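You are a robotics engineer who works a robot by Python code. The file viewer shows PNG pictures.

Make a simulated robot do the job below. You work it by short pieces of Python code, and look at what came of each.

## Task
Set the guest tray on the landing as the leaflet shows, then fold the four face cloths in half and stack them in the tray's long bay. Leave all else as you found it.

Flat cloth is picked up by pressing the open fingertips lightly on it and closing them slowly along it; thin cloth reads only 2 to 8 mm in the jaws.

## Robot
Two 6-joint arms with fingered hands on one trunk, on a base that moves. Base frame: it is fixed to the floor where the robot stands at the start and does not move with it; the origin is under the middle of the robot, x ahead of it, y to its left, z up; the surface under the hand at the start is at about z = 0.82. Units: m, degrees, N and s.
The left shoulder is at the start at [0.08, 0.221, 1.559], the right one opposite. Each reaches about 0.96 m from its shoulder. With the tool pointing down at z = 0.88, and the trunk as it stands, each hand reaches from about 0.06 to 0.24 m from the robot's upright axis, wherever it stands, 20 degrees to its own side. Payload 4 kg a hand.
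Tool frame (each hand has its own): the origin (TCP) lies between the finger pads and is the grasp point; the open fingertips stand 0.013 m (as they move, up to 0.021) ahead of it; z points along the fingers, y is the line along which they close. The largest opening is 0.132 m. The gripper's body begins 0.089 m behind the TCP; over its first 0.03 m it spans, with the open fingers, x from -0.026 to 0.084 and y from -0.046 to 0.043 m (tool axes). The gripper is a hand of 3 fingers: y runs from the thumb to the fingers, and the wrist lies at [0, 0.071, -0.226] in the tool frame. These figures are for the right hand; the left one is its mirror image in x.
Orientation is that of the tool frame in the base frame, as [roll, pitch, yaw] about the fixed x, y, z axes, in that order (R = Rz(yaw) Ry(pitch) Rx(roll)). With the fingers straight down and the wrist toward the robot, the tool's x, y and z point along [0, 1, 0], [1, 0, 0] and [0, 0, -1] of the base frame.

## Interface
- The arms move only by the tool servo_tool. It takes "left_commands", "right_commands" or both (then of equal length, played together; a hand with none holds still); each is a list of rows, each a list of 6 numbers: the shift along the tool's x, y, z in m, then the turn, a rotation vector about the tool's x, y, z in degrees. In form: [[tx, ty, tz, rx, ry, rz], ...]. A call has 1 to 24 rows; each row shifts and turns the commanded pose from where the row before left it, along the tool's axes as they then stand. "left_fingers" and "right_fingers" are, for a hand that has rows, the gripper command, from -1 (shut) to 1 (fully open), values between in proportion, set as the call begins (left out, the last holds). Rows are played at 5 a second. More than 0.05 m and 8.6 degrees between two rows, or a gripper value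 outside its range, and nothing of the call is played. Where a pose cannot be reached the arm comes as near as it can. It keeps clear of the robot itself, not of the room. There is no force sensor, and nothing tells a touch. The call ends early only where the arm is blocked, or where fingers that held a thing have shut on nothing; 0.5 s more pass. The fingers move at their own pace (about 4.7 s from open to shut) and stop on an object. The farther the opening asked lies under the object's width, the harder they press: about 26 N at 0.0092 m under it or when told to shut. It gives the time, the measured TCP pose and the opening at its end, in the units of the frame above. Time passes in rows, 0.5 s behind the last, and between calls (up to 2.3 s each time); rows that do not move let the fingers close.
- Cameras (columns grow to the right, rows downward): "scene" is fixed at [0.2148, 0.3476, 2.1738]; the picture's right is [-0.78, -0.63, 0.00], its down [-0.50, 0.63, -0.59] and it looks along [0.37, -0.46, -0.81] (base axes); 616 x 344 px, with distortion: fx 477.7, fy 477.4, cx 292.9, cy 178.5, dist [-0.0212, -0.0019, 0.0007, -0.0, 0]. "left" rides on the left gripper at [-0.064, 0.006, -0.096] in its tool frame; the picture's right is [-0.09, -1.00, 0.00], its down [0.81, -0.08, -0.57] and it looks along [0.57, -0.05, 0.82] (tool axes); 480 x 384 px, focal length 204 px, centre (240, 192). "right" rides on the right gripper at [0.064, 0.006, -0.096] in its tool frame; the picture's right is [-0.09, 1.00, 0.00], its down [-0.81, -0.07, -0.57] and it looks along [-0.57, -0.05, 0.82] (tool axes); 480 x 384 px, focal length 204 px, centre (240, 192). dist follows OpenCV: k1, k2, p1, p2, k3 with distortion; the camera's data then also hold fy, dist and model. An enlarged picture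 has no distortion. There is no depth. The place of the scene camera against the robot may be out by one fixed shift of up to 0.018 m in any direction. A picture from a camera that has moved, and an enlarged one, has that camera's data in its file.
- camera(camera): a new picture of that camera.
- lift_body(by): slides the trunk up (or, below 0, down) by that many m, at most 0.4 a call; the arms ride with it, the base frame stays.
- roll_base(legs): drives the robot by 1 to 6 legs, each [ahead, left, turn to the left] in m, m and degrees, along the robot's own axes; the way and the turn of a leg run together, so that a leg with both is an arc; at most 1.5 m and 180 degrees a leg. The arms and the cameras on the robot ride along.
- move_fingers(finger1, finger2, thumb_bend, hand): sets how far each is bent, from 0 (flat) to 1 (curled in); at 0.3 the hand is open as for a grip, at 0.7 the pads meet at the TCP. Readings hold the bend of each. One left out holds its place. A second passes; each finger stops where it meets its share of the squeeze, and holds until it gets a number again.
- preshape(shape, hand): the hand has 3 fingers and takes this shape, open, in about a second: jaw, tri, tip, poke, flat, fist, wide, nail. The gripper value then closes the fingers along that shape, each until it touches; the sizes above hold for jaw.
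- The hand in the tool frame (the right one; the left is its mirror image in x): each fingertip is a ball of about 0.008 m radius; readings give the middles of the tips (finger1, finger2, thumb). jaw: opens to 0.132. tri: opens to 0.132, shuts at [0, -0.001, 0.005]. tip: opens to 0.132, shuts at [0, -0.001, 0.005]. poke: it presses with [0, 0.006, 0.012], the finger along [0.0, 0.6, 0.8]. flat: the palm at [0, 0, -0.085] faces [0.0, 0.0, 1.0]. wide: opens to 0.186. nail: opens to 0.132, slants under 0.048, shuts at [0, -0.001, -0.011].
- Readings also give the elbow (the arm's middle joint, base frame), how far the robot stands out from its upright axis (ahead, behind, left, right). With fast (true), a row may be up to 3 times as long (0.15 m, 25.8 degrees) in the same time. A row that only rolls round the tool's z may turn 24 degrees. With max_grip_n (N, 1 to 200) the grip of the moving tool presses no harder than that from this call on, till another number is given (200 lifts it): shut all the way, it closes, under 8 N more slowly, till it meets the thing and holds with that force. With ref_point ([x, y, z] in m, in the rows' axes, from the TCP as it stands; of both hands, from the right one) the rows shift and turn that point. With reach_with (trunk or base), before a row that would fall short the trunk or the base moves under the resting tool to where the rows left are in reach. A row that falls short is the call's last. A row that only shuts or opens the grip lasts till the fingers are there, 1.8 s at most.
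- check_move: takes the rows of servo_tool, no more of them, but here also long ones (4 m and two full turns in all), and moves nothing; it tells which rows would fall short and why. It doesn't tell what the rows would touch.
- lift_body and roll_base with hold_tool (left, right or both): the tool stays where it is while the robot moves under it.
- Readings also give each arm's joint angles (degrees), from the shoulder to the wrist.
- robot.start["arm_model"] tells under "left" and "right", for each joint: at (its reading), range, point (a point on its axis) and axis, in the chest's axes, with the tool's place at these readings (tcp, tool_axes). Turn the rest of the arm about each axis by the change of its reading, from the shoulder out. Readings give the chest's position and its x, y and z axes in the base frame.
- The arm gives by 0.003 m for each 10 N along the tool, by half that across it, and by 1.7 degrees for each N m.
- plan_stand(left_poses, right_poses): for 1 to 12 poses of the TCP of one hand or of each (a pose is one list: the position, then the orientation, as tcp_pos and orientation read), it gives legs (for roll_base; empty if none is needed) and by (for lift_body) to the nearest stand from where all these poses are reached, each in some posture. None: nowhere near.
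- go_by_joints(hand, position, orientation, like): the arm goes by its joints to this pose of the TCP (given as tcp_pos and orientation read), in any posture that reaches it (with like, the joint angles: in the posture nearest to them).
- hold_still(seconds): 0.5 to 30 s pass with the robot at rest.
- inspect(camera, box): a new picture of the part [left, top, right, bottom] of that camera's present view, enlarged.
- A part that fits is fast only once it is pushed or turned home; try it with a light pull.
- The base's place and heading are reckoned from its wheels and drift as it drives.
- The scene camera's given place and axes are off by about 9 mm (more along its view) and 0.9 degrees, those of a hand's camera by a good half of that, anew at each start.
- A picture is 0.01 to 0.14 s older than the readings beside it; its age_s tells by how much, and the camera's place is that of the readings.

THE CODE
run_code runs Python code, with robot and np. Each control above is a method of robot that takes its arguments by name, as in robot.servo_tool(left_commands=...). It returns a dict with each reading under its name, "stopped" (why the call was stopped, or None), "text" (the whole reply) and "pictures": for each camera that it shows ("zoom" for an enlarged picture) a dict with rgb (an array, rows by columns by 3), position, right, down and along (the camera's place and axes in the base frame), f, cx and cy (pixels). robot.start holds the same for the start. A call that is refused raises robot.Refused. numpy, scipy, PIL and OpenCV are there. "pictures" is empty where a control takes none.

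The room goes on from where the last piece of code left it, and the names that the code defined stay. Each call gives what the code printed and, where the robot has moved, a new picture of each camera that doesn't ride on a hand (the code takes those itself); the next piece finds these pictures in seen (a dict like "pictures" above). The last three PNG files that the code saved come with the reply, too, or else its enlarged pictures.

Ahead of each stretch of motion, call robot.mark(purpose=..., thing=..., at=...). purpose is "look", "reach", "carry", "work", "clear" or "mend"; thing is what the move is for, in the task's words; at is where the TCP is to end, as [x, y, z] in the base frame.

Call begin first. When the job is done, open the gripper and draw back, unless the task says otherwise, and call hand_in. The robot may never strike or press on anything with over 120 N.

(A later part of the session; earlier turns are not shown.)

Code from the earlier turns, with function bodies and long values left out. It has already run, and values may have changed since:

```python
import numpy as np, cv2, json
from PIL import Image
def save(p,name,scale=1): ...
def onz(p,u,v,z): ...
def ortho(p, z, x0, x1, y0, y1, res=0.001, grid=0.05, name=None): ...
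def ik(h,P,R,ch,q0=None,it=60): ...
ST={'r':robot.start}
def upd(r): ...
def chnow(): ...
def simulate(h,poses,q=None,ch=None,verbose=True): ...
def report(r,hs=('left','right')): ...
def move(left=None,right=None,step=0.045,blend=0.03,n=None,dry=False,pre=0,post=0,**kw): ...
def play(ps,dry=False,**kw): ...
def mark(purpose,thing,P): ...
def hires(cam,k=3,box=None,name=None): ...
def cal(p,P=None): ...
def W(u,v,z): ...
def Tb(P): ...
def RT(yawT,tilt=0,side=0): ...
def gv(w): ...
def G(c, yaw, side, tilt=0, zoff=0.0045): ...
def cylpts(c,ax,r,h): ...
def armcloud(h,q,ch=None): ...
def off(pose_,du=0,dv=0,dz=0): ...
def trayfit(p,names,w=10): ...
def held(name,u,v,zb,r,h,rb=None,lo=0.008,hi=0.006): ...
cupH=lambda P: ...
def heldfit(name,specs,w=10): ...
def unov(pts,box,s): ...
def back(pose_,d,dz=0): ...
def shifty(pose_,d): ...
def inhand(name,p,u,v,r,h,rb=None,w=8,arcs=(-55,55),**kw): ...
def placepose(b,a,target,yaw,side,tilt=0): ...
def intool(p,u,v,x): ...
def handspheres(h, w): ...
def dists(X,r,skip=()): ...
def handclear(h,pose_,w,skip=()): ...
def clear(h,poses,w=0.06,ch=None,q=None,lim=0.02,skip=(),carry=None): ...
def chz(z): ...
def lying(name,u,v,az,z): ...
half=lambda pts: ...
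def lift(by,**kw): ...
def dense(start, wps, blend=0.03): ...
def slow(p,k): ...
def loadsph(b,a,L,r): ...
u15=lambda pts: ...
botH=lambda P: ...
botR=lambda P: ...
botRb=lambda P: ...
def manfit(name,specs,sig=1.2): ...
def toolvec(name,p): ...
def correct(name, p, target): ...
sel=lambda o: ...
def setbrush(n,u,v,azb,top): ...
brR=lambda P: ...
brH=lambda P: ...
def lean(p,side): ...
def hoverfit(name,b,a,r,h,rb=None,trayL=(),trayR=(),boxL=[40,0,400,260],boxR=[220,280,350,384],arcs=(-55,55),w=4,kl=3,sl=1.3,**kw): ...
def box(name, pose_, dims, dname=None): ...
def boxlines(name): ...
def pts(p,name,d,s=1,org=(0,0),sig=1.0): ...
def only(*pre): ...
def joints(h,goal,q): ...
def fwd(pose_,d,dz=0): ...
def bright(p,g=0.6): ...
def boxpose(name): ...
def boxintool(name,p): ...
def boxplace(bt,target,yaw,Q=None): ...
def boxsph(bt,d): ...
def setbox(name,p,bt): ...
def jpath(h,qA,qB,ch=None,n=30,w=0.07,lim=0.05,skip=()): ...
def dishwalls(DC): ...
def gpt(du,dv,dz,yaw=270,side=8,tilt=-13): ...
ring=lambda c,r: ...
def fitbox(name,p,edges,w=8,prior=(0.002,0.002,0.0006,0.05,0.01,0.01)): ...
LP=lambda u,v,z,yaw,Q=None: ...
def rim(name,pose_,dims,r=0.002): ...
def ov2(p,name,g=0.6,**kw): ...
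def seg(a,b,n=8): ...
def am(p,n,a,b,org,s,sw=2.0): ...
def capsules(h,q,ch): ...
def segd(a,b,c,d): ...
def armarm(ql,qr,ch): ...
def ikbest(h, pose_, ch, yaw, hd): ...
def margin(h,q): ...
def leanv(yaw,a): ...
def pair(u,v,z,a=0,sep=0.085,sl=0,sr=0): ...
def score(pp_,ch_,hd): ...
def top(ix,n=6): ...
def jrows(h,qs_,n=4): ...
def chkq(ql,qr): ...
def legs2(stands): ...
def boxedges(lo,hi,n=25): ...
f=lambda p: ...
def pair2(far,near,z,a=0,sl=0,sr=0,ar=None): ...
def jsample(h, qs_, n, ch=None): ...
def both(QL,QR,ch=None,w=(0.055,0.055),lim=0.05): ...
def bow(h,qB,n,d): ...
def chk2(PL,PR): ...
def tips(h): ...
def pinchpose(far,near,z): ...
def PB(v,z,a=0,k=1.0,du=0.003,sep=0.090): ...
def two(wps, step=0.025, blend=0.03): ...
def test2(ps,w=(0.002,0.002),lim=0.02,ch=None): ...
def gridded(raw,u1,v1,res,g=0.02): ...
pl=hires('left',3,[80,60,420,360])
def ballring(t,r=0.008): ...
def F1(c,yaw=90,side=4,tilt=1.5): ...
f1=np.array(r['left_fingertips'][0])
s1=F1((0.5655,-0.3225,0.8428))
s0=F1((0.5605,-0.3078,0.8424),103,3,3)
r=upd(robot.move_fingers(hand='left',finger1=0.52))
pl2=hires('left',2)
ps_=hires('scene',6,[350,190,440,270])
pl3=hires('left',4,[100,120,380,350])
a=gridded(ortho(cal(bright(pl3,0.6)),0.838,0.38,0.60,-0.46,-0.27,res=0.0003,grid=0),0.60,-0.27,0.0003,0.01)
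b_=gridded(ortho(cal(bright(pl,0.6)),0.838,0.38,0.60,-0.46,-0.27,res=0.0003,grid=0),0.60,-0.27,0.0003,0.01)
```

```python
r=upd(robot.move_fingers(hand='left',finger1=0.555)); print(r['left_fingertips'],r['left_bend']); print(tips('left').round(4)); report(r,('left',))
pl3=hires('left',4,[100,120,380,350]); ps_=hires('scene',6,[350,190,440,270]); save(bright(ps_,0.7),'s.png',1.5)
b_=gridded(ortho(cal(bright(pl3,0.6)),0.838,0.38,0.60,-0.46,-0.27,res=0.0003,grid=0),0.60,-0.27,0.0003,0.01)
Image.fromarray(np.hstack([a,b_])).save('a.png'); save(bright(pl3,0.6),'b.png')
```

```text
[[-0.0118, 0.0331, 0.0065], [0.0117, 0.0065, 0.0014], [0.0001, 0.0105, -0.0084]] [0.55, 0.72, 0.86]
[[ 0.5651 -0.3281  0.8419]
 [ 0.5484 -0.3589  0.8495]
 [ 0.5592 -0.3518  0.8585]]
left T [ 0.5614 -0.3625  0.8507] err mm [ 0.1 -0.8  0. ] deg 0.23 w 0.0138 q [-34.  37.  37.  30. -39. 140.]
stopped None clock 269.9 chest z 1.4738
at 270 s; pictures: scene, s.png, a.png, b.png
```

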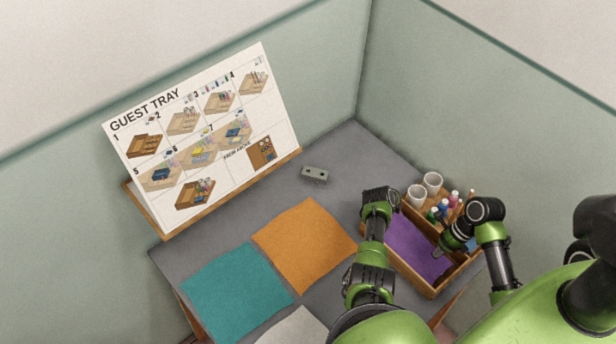

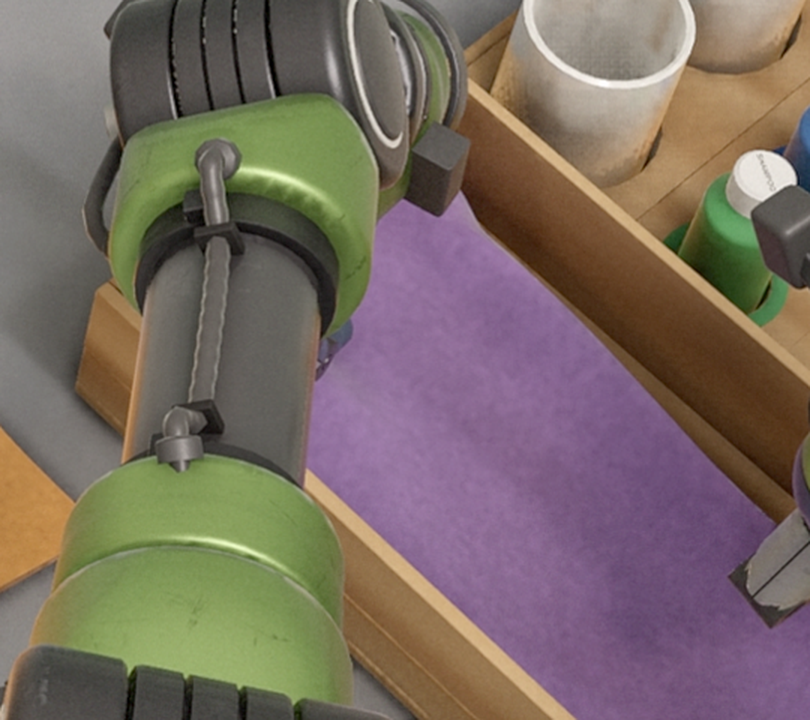

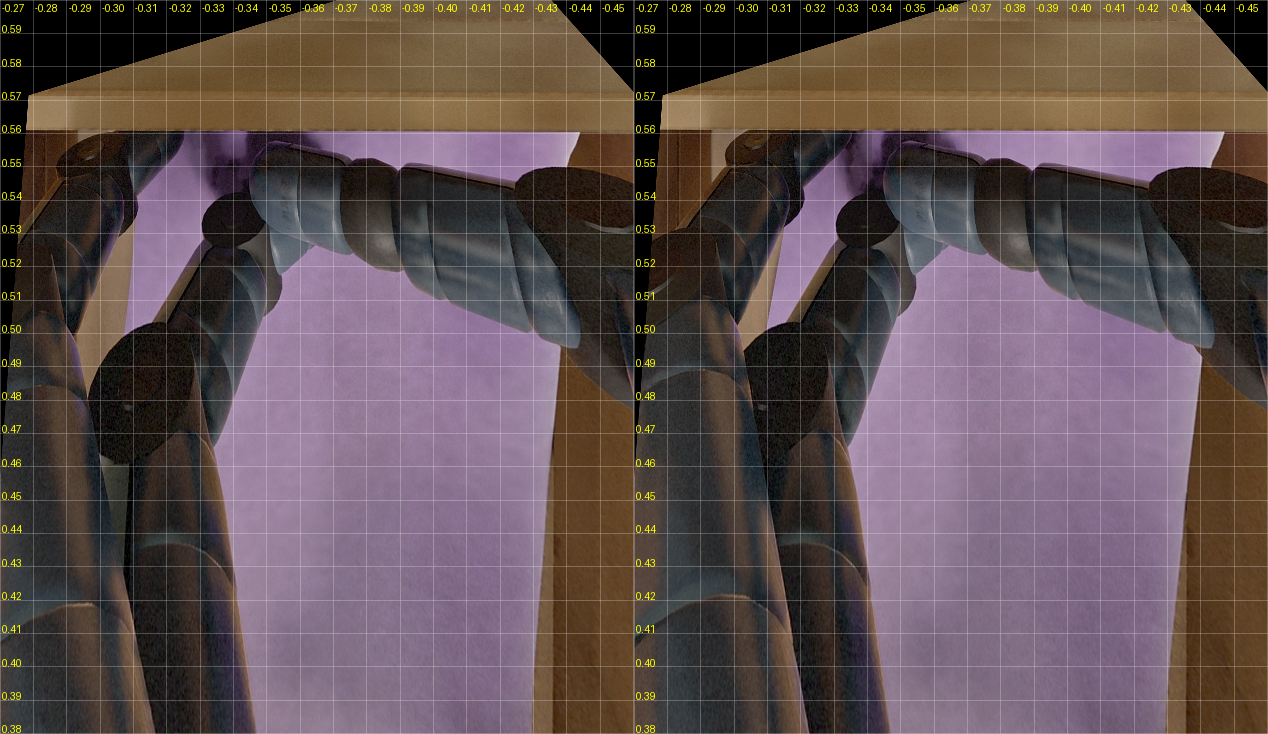

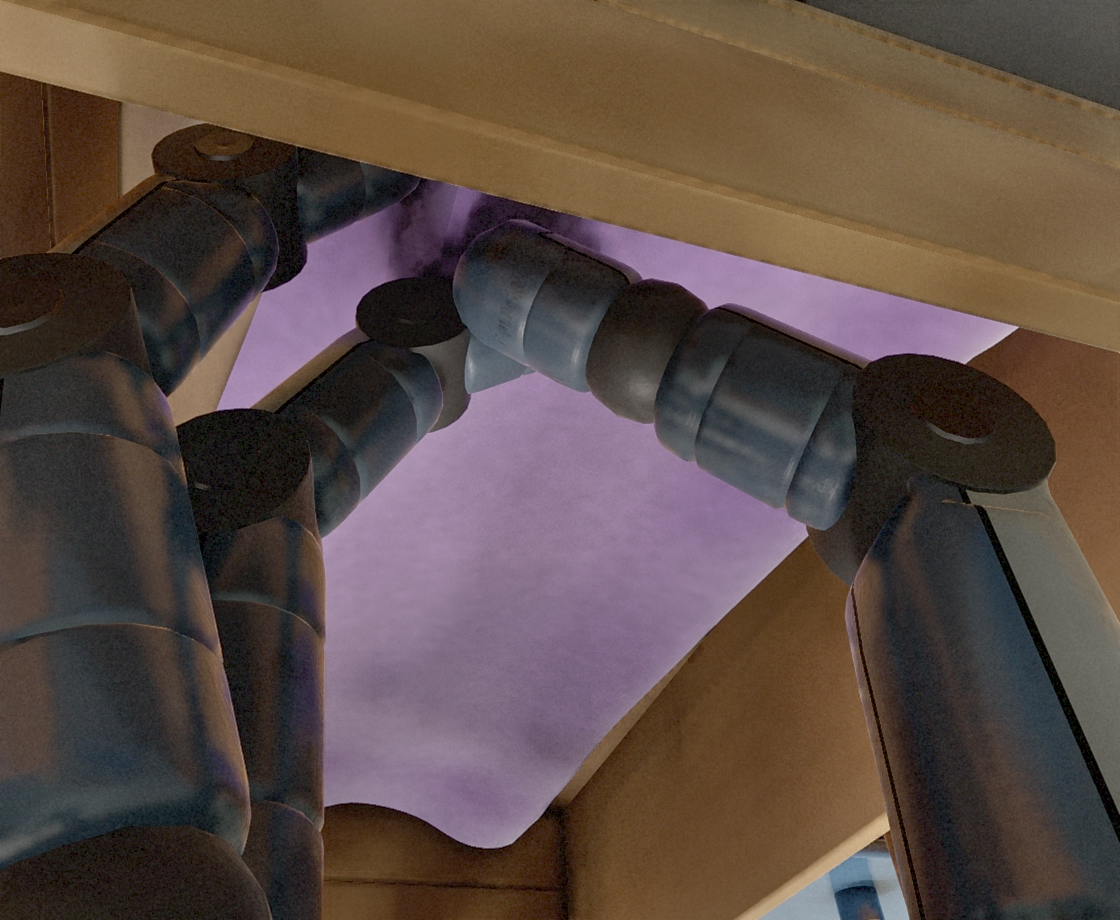

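```python
lk=G((0.525,-0.358,0.905),92,-6,0)
ps=move(left=[slow(off(s0,-0.002,0,0.014),1.6),lk],step=0.02,dry=True); clear('left',ps['left'],w=0.05,lim=0.012)
r=play(ps)
pl=hires('left',4,[100,80,380,330]); save(bright(pl,0.6),'b.png')
Image.fromarray(gridded(ortho(cal(bright(pl,0.6)),0.837,0.40,0.61,-0.46,-0.27,res=0.00025,grid=0),0.61,-0.27,0.00025,0.01)).save('a.png')
```

```text
rows 7
left ik err 0.0000 max dq 6 qend [-40.  29.  62.  18. -54. 142.] qmin [-40.  29.  37.  18. -54. 140.] qmax [-34.  38.  62.  30. -39. 143.] elbow zmin 1.16 vmin -0.02 wrist vmin -0.288
every row is in reach
left fingertips at the last pose, as now bent (base frame): [[0.46, -0.428, 0.905], [0.431, -0.45, 0.907], [0.443, -0.447, 0.918]]
clear left {('hand', 'bayL'): (0.011, 0), ('hand', 'bayF'): (0.008, 0)}
left T [ 0.5247 -0.3589  0.9096] err mm [ 0.1 -0.8  0.1] deg 0.25 w 0.0135 q [-40.  28.  64.  18. -55. 142.]
stopped None clock 271.9 chest z 1.4738
at 272 s; pictures: scene, b.png, a.png
```

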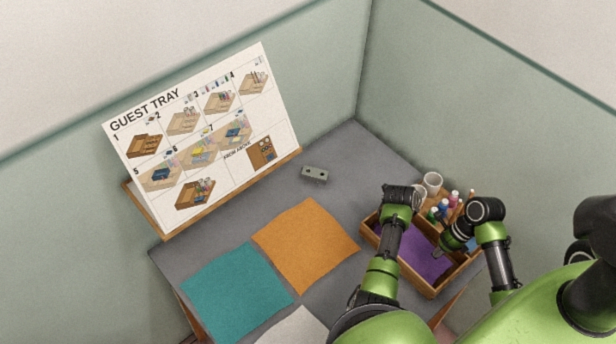

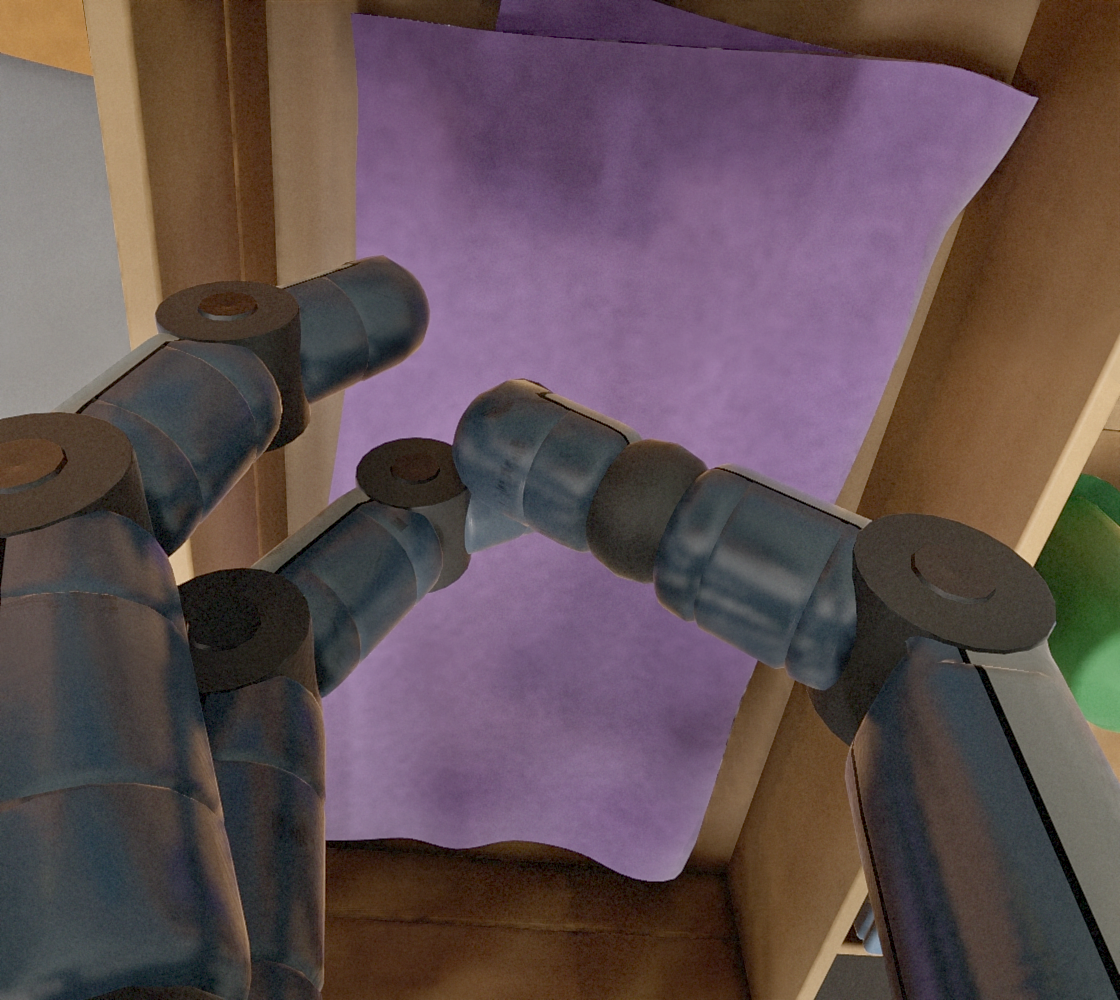

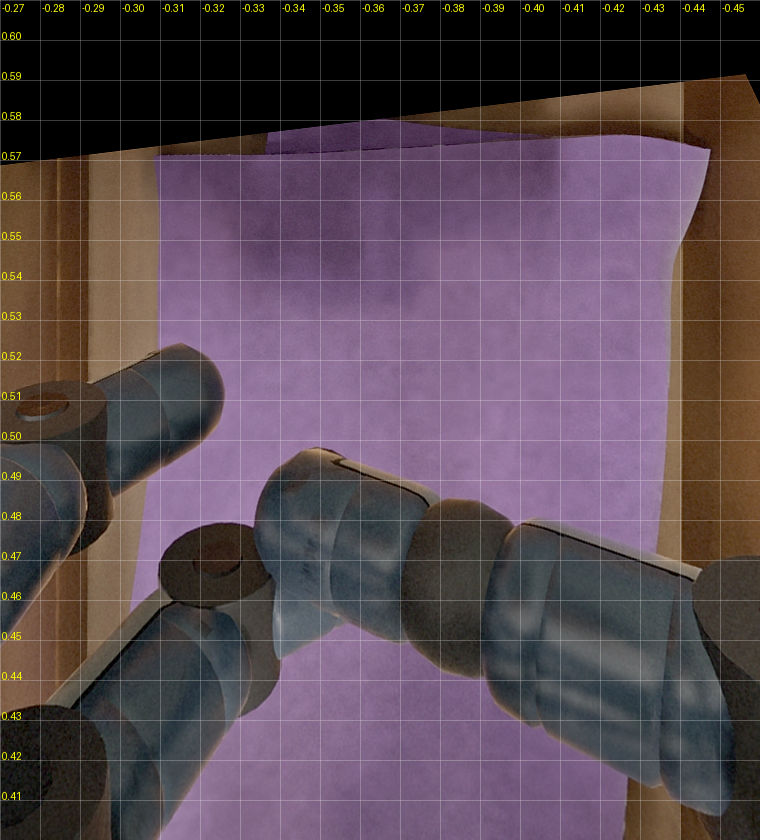

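```python
far,near=(0.774,-0.1235),(0.596,-0.1278)
def pinchpose(far,near,z,yaw=None):
    if yaw is None: yaw=np.degrees(np.arctan2(far[1]-near[1],far[0]-near[0]))
    return G((*far,z),90+yaw,0,-0.8),G((*near,z),270+yaw,0,-1.2)
def sh(pp_,du=0,dv=0,dz=0): return off(pp_[0],du,dv,dz),off(pp_[1],du,dv,dz)
gO=pinchpose(far,near,0.8322,-1.0)
for z in(1.39,1.41,1.42,1.43): s_,ql,qr=score(gO,chz(z),-18); print(z,round(s_,3),ql.round(0),qr.round(0))
DZ=0.06
A1=(G((0.545,-0.33,0.94),90,-5,4),G((0.365,-0.335,0.945),264,7,-10))
A2=(G((0.665,-0.15,0.945),89,-4,0),G((0.487,-0.155,0.945),269,2,-1))
psA=two([(A1,1),(A2,1)],step=0.04,blend=0.04); test2(psA,w=(0.055,0.055),lim=0.03)
```

```text
1.39 0.051 [ -4.  44.  39.  38. -70. 103.] [-23.  24.  72.  39. -92.  98.]
1.41 0.051 [ -4.  46.  31.  40. -66.  99.] [-23.  25.  68.  39. -89.  96.]
1.42 0.034 [ -4.  48.  25.  41. -63.  96.] [-23.  25.  66.  39. -88.  95.]
1.43 -0.01 [ -4.  54.  12.  44. -58.  90.] [-23.  25.  64.  39. -86.  94.]
left ik err 0.0000 max dq 6 qend [-12.  22.  80.  33. -79. 118.] qmin [-38.  22.  66.  20. -79. 118.] qmax [-12.  28.  80.  33. -57. 141.] elbow zmin 1.14 vmin 0.01 wrist vmin -0.275
right ik err 0.0000 max dq 5 qend [ -20.    6.  102.   40. -101.  102.] qmin [ -20.  -10.  102.   30. -112.   75.] qmax [  11.    6.  121.   40. -101.  102.] elbow zmin 1.10 vmin -0.24 wrist vmin -0.387
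9 rows
arm-arm 0.039 ('fl', 'cam', 0) {('l', 'hand', 'bayL'): (0.024, 0)}
every row is in reach
at 272 s; pictures: scene
```

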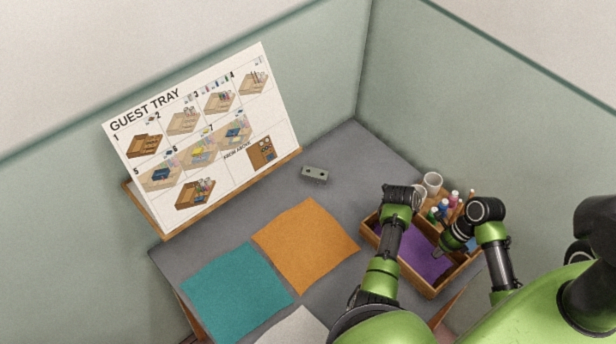

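```python
mark('reach','orange face cloth',gO[0][0])
r=play(psA,left_fingers=gv(0.055),right_fingers=gv(0.055))
ps_=hires('scene',5,[340,180,470,310]); save(bright(ps_,0.7),'s.png')
r=lift(-DZ)
pl=hires('left',2); pr=hires('right',2); save(bright(pl,0.7),'l.png'); save(bright(pr,0.7),'r.png'); print(r['left_fingertips'],r['left_shape'])
```

```text
left T [ 0.6652 -0.1511  0.9499] err mm [ 0.5 -1.1  0.4] deg 0.22 w 0.0546 q [-12.  22.  81.  33. -79. 119.]
right T [ 0.4867 -0.1557  0.9498] err mm [-0.2 -0.8  0.3] deg 0.15 w 0.0546 q [ -20.    6.  103.   40. -101.  102.]
stopped None clock 275.0 chest z 1.4738
left T [ 0.6651 -0.151   0.8899] err mm [ 0.4 -1.   0.4] deg 0.28 w 0.0546 q [-12.  22.  81.  33. -79. 119.]
right T [ 0.4863 -0.1558  0.8901] err mm [-0.5 -0.9  0.6] deg 0.15 w 0.0546 q [ -20.    6.  103.   40. -101.  102.]
stopped None clock 276.4 chest z 1.4138
[[-0.0122, 0.0362, 0.0047], [0.0127, 0.0351, 0.0053], [-0.0001, -0.0358, 0.0045]] jaw
at 276 s; pictures: scene, s.png, l.png, r.png
```

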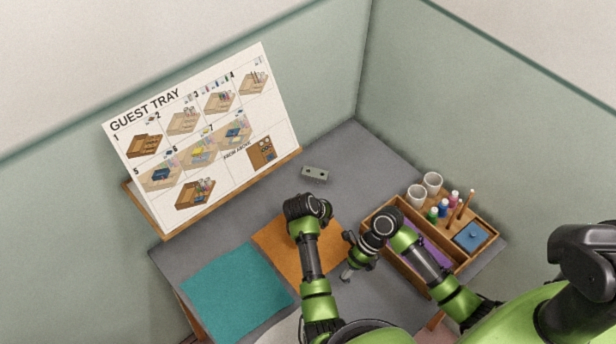

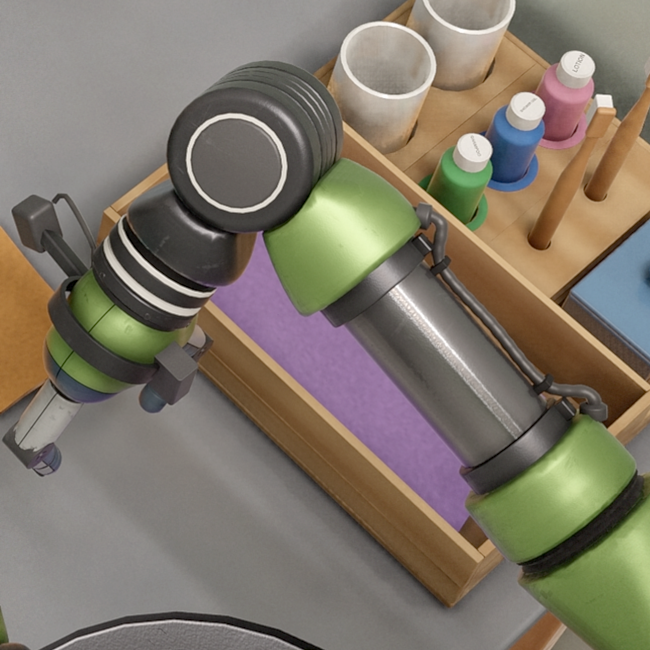

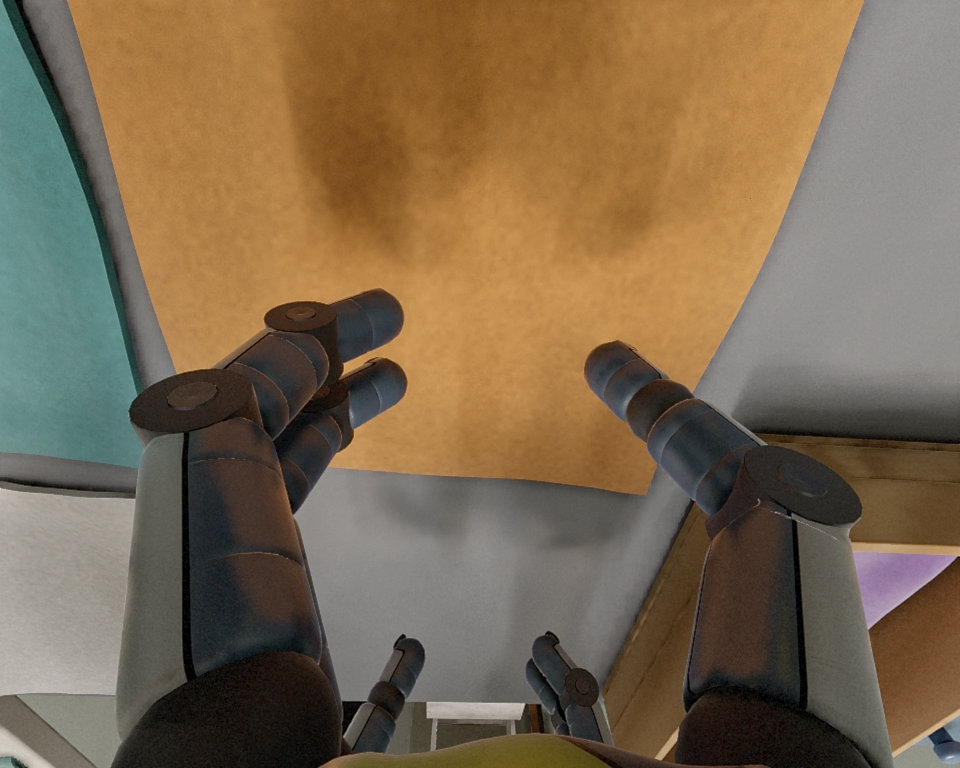

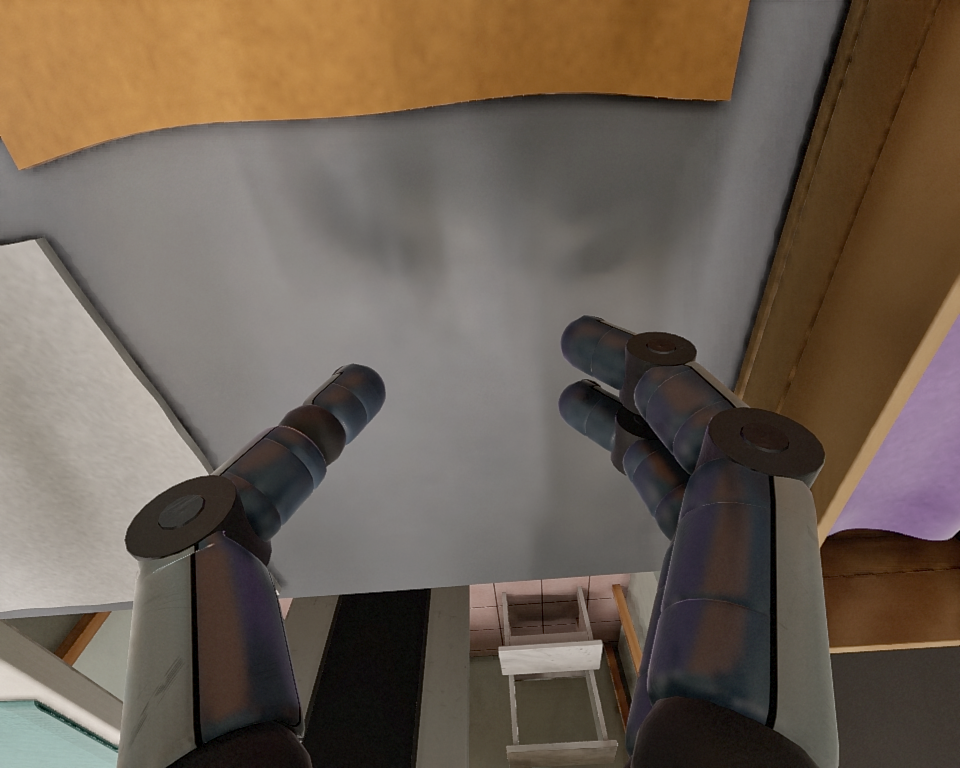

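```python
cl,cr=cal(pl),cal(pr)
NL,NR=onz(cr,18,169,0.8256),onz(cr,730,101,0.8256); print(NL.round(4),NR.round(4),onz(cl,647,494,0.8256).round(4))
print([onz(cl,*p,0.8256).round(4)[:2] for p in((70,0),(120,200),(172,365),(862,0),(780,225),(700,385))])
psB=two([(sh(gO,-0.05,-0.008,0.028),1),(sh(gO,0,0,0.016),1.3)],step=0.03); test2(psB,w=(0.055,0.055),lim=0.03)
```

```text
[ 5.553e-01 -2.000e-04  8.256e-01] [ 0.5504 -0.2507  0.8256] [ 0.5535 -0.2522  0.8256]
[array([ 0.7506, -0.0149]), array([ 0.694 , -0.0089]), array([ 0.6233, -0.0062]), array([ 0.769 , -0.2584]), array([ 0.7028, -0.2629]), array([ 0.6282, -0.2571])]
left ik err 0.0001 max dq 9 qend [ -4.  44.  36.  39. -69. 101.] qmin [-11.  24.  36.  33. -78. 101.] qmax [ -4.  44.  76.  39. -69. 117.] elbow zmin 1.09 vmin 0.07 wrist vmin -0.076
right ik err 0.0000 max dq 7 qend [-23.  24.  71.  39. -91.  97.] qmin [ -23.    8.   71.   39. -100.   97.] qmax [-20.  24.  99.  40. -91. 102.] elbow zmin 1.05 vmin -0.23 wrist vmin -0.218
6 rows
arm-arm 0.046 ('fl', 'cam', 0) {('l', 'hand', 'table'): (0.015, 5), ('r', 'hand', 'table'): (0.015, 5), ('l', 'drum', 'shelf'): (0.006, 5), ('l', 'fore', 'shelf'): (0.025, 4)}
every row is in reach
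at 276 s; pictures: scene
```

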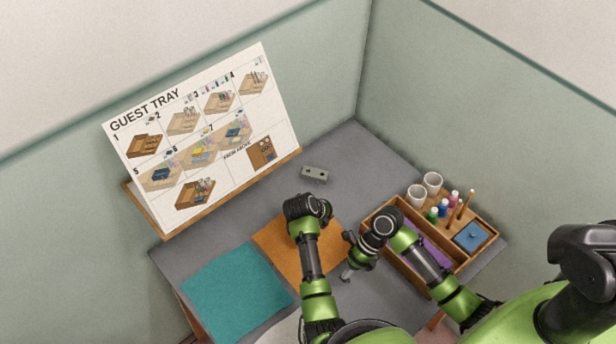

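```python
far,near=(0.772,-0.1235),(0.594,-0.1268); gO=pinchpose(far,near,0.8322,-1.0)
def shl(pp_,du,dv,dz,s): a,b_=sh(pp_,du,dv,dz); return lean(a,s),b_
psB=two([(shl(gO,-0.05,-0.008,0.026,-9),1),(shl(gO,-0.002,0,0.012,-7),1.2),(shl(gO,0,0,0.004,-1),1.5),(gO,4)],step=0.028,blend=0.012); test2(psB,w=(0.055,0.055),lim=0.03)
for p in psB['left']: print(Tb(p[0]).round(3),round(dists(armcloud('left',ik('left',*p,chnow(),[-4,44,36,39,-69,101])[0])['drum'],0)['shelf'],3))
```

```text
left ik err 0.0001 max dq 8 qend [ -4.  46.  31.  40. -66.  99.] qmin [-12.  23.  31.  33. -77.  99.] qmax [ -4.  46.  78.  40. -66. 117.] elbow zmin 1.08 vmin 0.07 wrist vmin -0.076
right ik err 0.0001 max dq 7 qend [-23.  24.  68.  39. -89.  96.] qmin [ -23.    8.   68.   39. -100.   96.] qmax [-20.  24.  99.  40. -89. 102.] elbow zmin 1.05 vmin -0.23 wrist vmin -0.218
9 rows
arm-arm 0.032 ('fl', 'cam', 2) {('l', 'hand', 'table'): (-0.001, 8), ('r', 'hand', 'table'): (-0.001, 8), ('l', 'drum', 'shelf'): (0.02, 6)}
every row is in reach

[ 0.675 -0.147  0.885] 0.071
[ 0.695 -0.14   0.875] 0.068
[ 0.718 -0.133  0.865] 0.066
[ 0.739 -0.129  0.858] 0.053
[ 0.76  -0.125  0.852] 0.031
[ 0.771 -0.124  0.847] 0.021
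[ 0.772 -0.124  0.842] 0.02
[ 0.772 -0.124  0.839] 0.02
[ 0.772 -0.124  0.837] 0.022
at 276 s; pictures: scene
```

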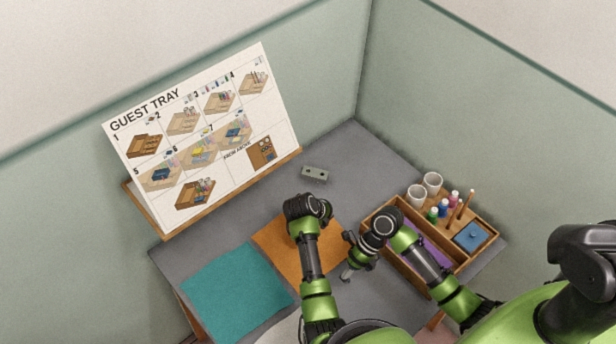

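```python
psB=two([(shl(gO,-0.05,-0.008,0.028,-9),1),(shl(gO,-0.002,0,0.014,-7),1.4),(shl(gO,0,0,0.005,-1),1.8),(gO,4)],step=0.026,blend=0.012)
r=play(psB); print(tips('left').round(4),tips('right').round(4))
pl=hires('left',2); pr=hires('right',2); save(bright(pl,0.7),'l.png'); save(bright(pr,0.7),'r.png')
```

```text
left T [ 0.7735 -0.1246  0.8371] err mm [ 1.5 -1.   0.4] deg 0.23 w 0.0546 q [ -4.  44.  34.  40. -67. 100.]
right T [ 0.5938 -0.1272  0.8376] err mm [-0.2 -0.5  0.9] deg 0.22 w 0.0546 q [-23.  23.  70.  38. -89.  96.]
stopped None clock 279.1 chest z 1.4139
[[ 0.7867 -0.089   0.8324]
 [ 0.7615 -0.0892  0.8322]
 [ 0.7729 -0.1603  0.8322]] [[ 0.6053 -0.1628  0.8338]
 [ 0.5811 -0.1617  0.8335]
 [ 0.5946 -0.0913  0.8335]]
at 279 s; pictures: scene, l.png, r.png
```

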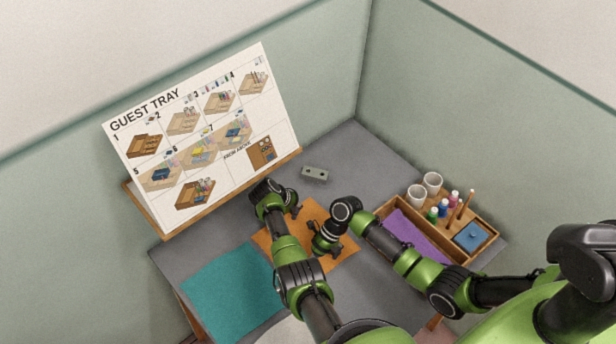

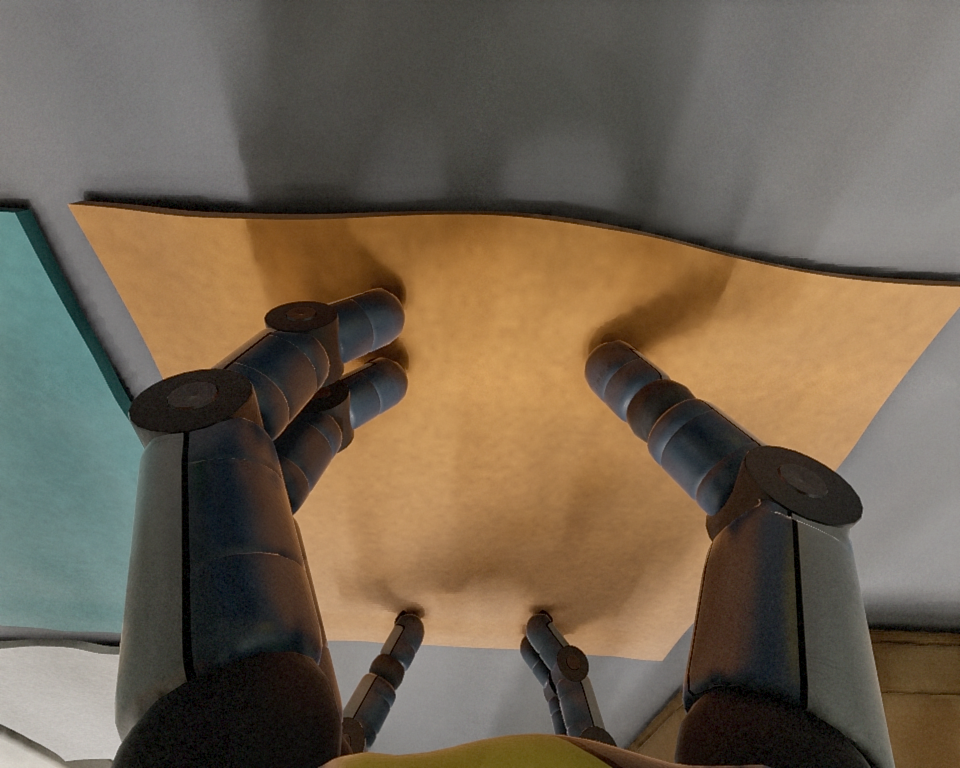

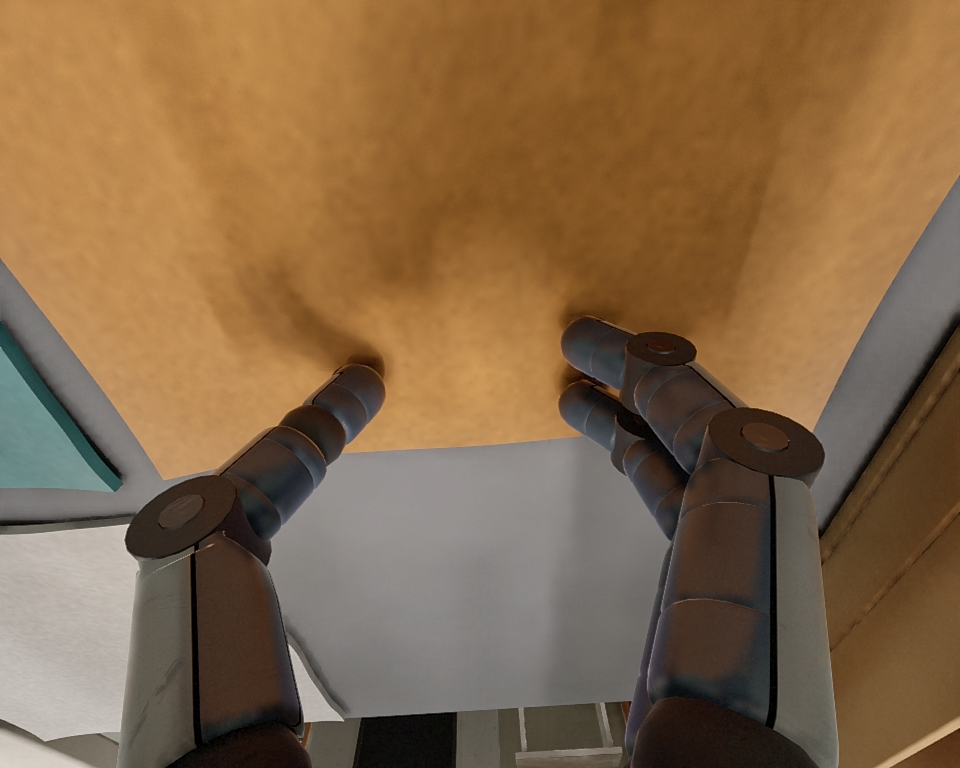

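```python
gO2=(off(gO[0],0,0,-0.0011),off(gO[1],0,0,-0.0003))
mark('work','orange face cloth',gO2[0][0])
r=play({'left':[gO2[0]]*8,'right':[gO2[1]]*8},left_fingers=-1,right_fingers=-1,max_grip_n=7.5)
print(r['left_fingertips'],r['right_fingertips'])
pl0,pr0=pl,pr
pl=hires('left',2); pr=hires('right',2); save(bright(pl,0.7),'l.png'); save(bright(pr,0.7),'r.png')
```

```text
left T [ 0.7734 -0.1245  0.8373] err mm [ 1.4 -0.9  1.7] deg 0.15 w 0.0183 q [ -4.  44.  34.  40. -67. 100.]
right T [ 0.5939 -0.1277  0.8389] err mm [-0.1 -1.   2.5] deg 0.33 w 0.0003 q [-23.  23.  70.  38. -89.  96.]
stopped None clock 281.3 chest z 1.4139
[[-0.0123, 0.0249, 0.0065], [0.0122, 0.0265, 0.0046], [0.0, -0.0117, 0.0045]] [[0.0116, 0.0114, 0.0059], [-0.0118, 0.0085, 0.006], [0.0003, -0.0124, 0.0055]]
at 282 s; pictures: scene, l.png, r.png
```

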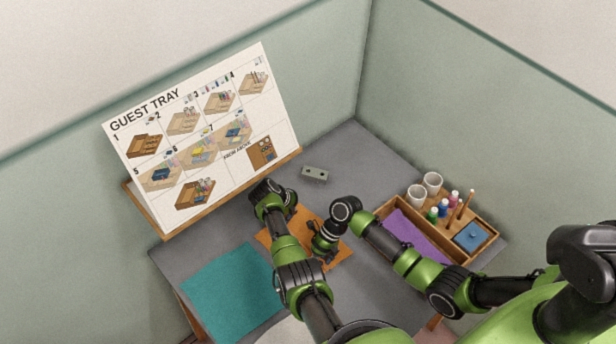

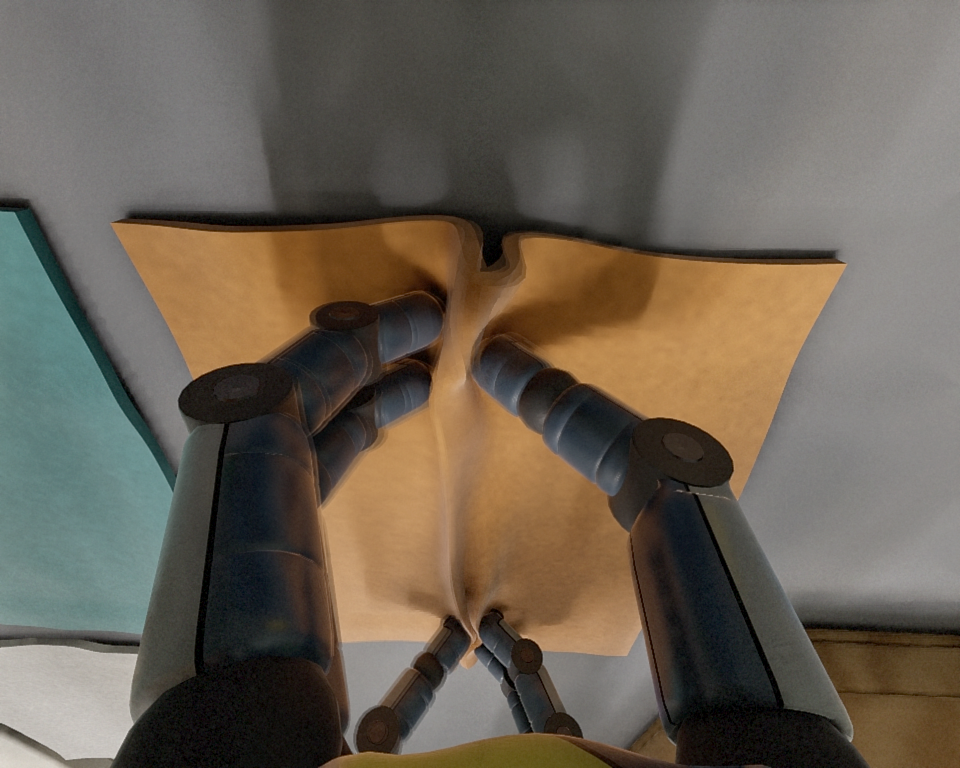

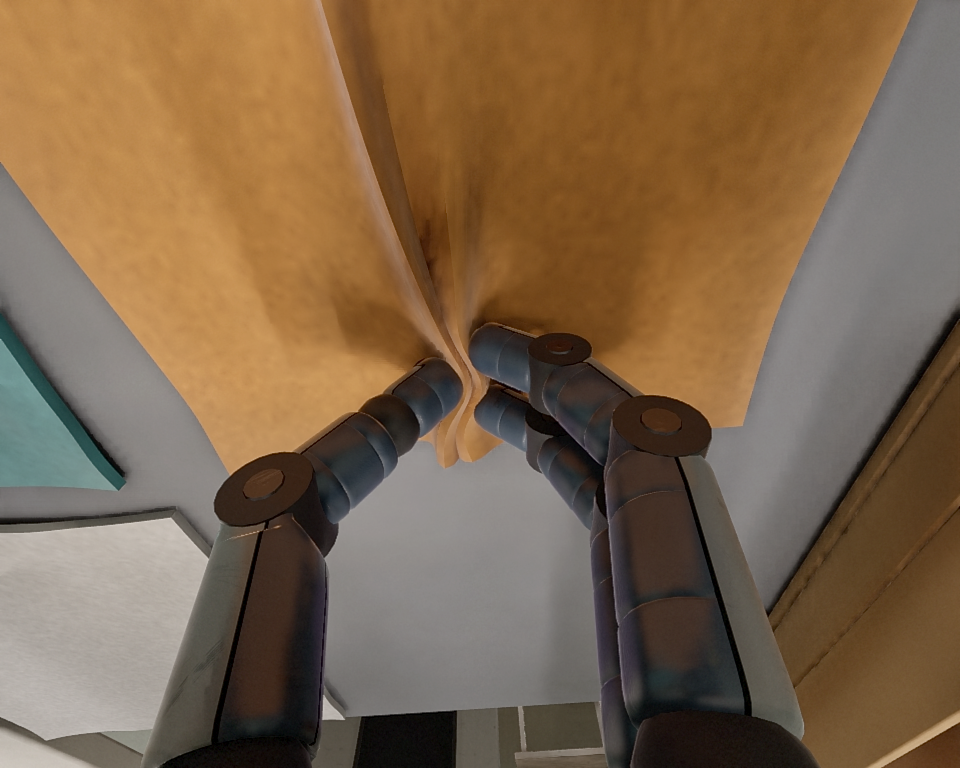

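```python
pz=hires('left',6,[180,95,300,215]); save(bright(pz,0.7),'a.png',1.3); pz=hires('right',6,[170,90,290,245]); save(bright(pz,0.6),'b.png',1.2)
```

```text
at 282 s; pictures: a.png, b.png
```

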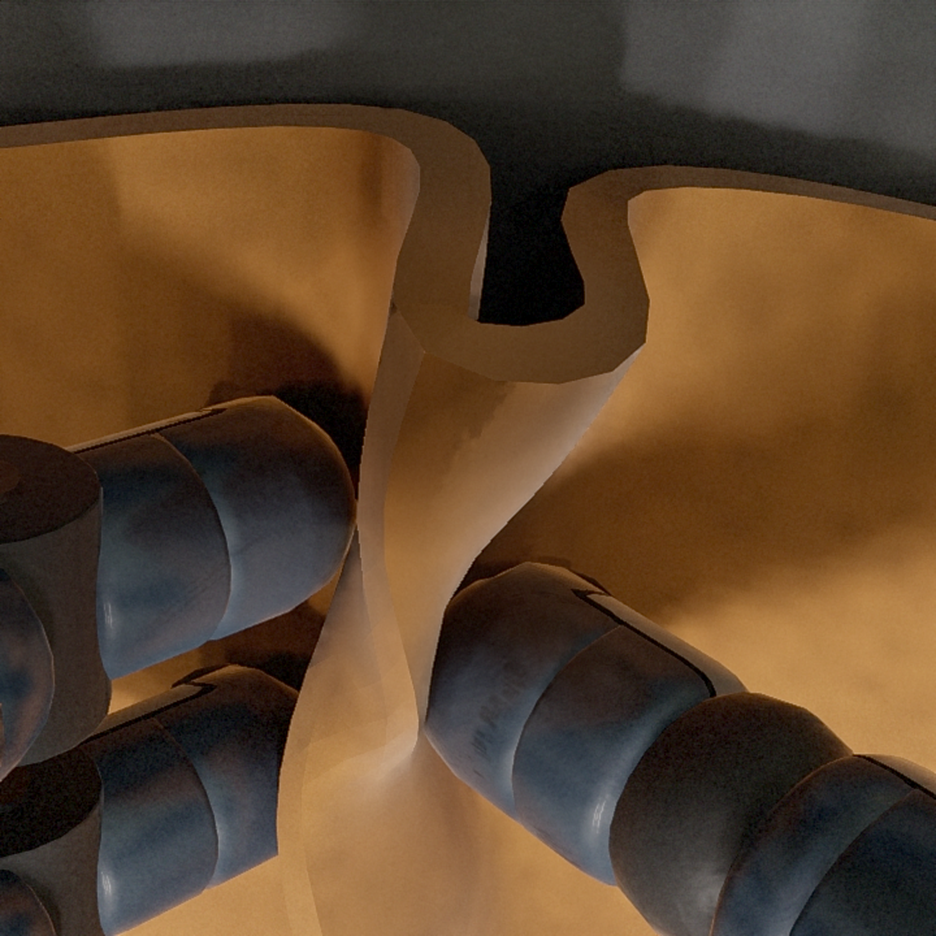

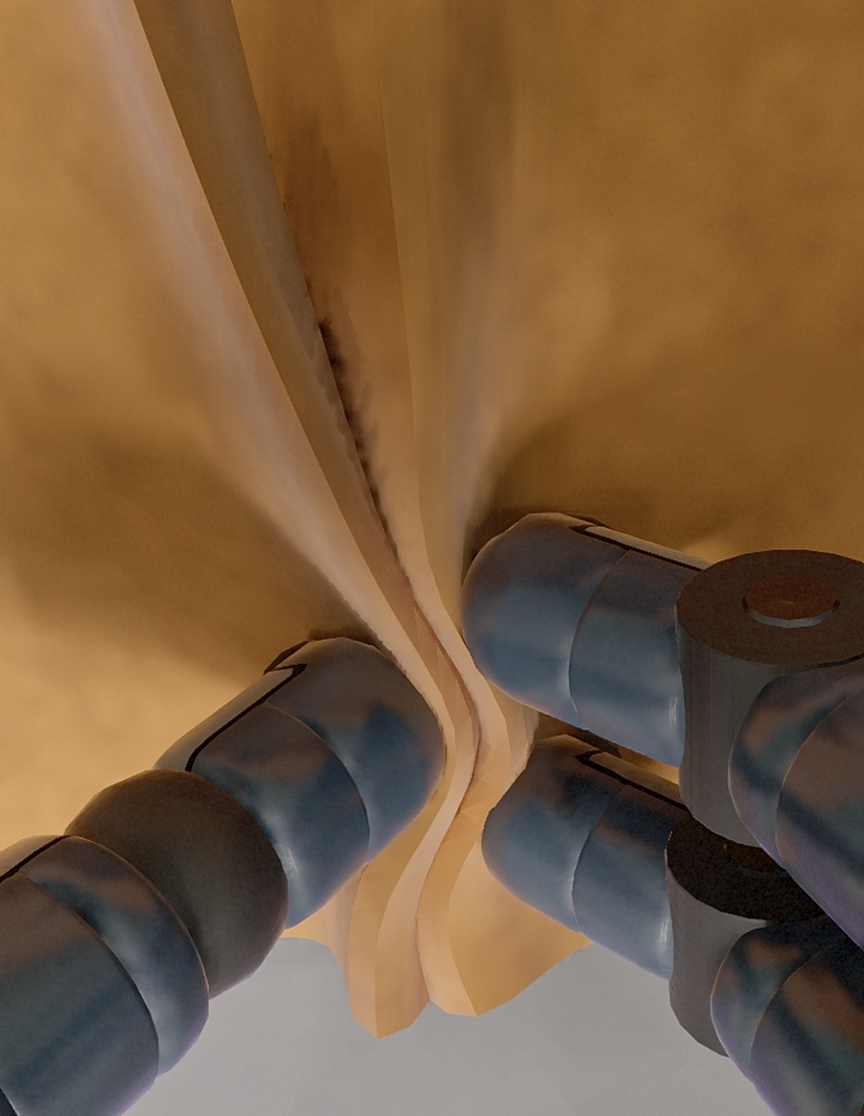

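```python
mark('mend','orange face cloth',gO2[1][0])
gl_=off(gO[0],0,0,0.0); gr_=off(gO[1],0,0,0.0003)
r=play({'left':[gl_]*7,'right':[gr_]*7},left_fingers=-1,right_fingers=gv(0.046),max_grip_n=10)
print(r['left_fingertips'],r['right_fingertips'])
pl=hires('left',2); pr=hires('right',2); save(bright(pl,0.7),'l.png'); save(bright(pr,0.7),'r.png')
```

```text
left T [ 0.7733 -0.1234  0.8369] err mm [1.3 0.2 0.2] deg 0.11 w 0.0087 q [ -4.  44.  34.  40. -67. 100.]
right T [ 0.5935 -0.1271  0.8374] err mm [-0.5 -0.4  0.4] deg 0.24 w 0.0318 q [-23.  23.  70.  38. -89.  96.]
stopped None clock 284.3 chest z 1.4138
[[-0.0114, 0.0213, 0.0049], [0.0123, 0.0219, 0.0051], [0.0001, 0.0013, 0.0017]] [[0.012, 0.0223, 0.005], [-0.0121, 0.0232, 0.0045], [0.0, -0.023, 0.0032]]
at 284 s; pictures: scene, l.png, r.png
```

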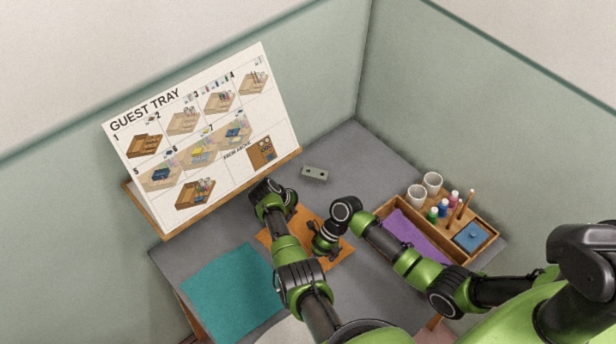

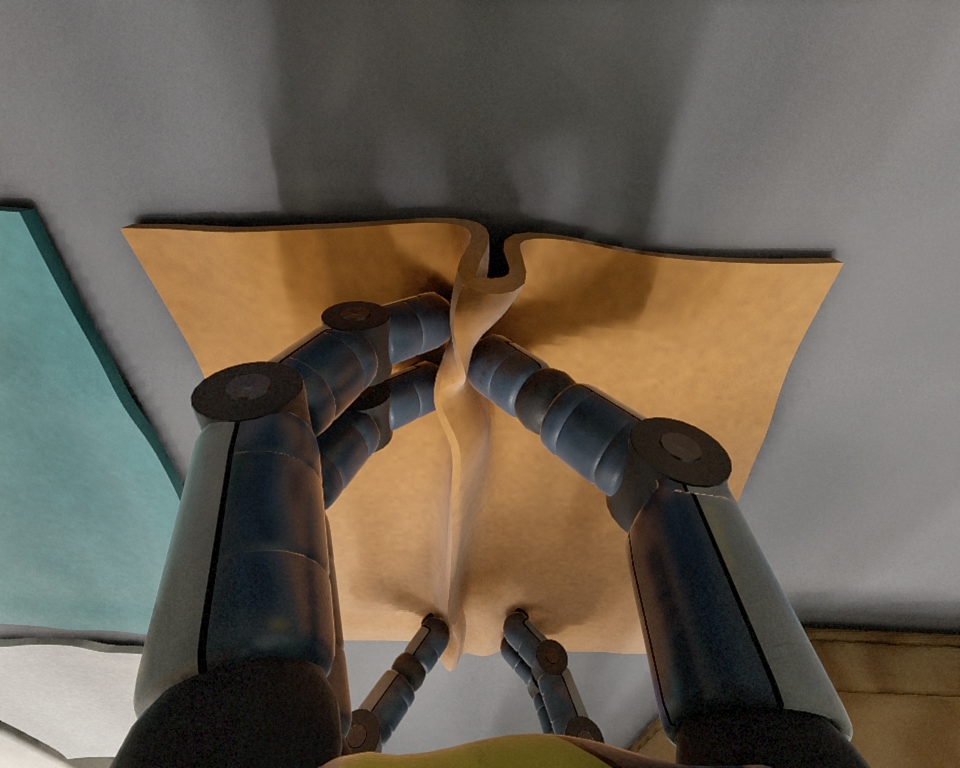

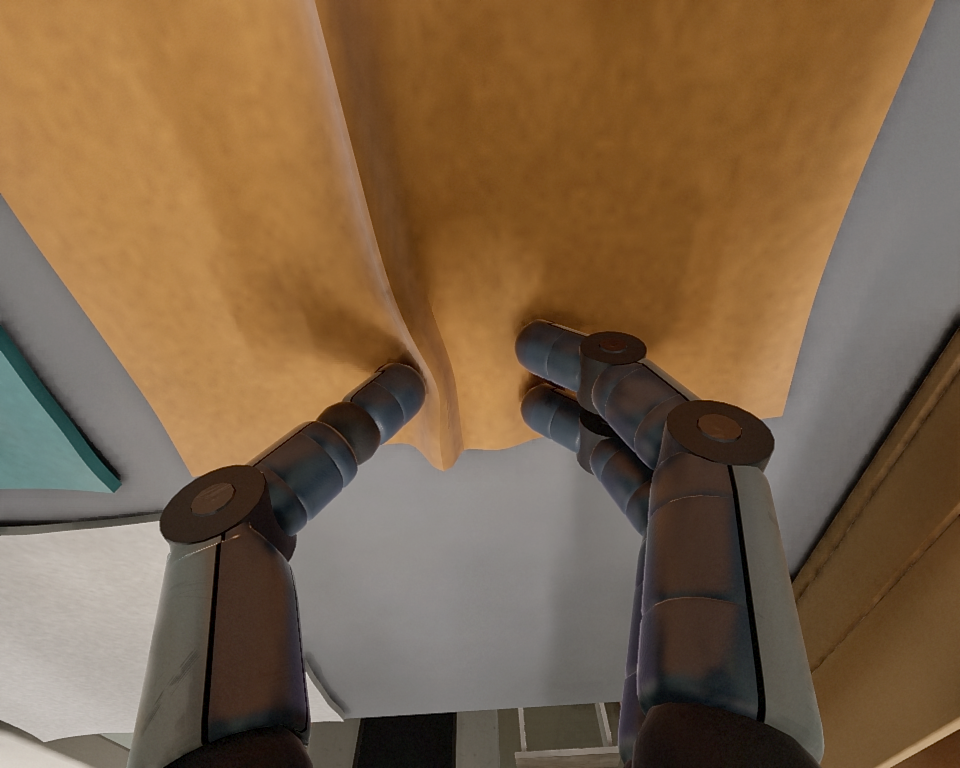

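```python
mark('work','orange face cloth',gO2[1][0])
r=play({'right':[off(gO[1],0,0,0.0001)]*6},right_fingers=-1,max_grip_n=7.5)
print(r['left_fingertips'],r['right_fingertips'],r['left_grip_width'])
pl=hires('left',2); pr=hires('right',2); save(bright(pl,0.7),'l.png'); save(bright(pr,0.7),'r.png'); pz=hires('right',6,[170,90,290,245]); save(bright(pz,0.6),'b.png',1.0)
```

```text
right T [ 0.5936 -0.1273  0.8375] err mm [-0.4 -0.6  0.7] deg 0.24 w 0.0141 q [-23.  23.  70.  38. -89.  96.]
stopped None clock 286.2 chest z 1.4138
[[-0.0114, 0.0213, 0.0049], [0.0123, 0.0219, 0.0051], [0.0001, 0.0013, 0.0017]] [[0.0124, 0.01, 0.0035], [-0.0128, 0.0118, 0.0042], [-0.0011, -0.0116, 0.0022]] 0.0087
at 286 s; pictures: scene, l.png, r.png, b.png
```

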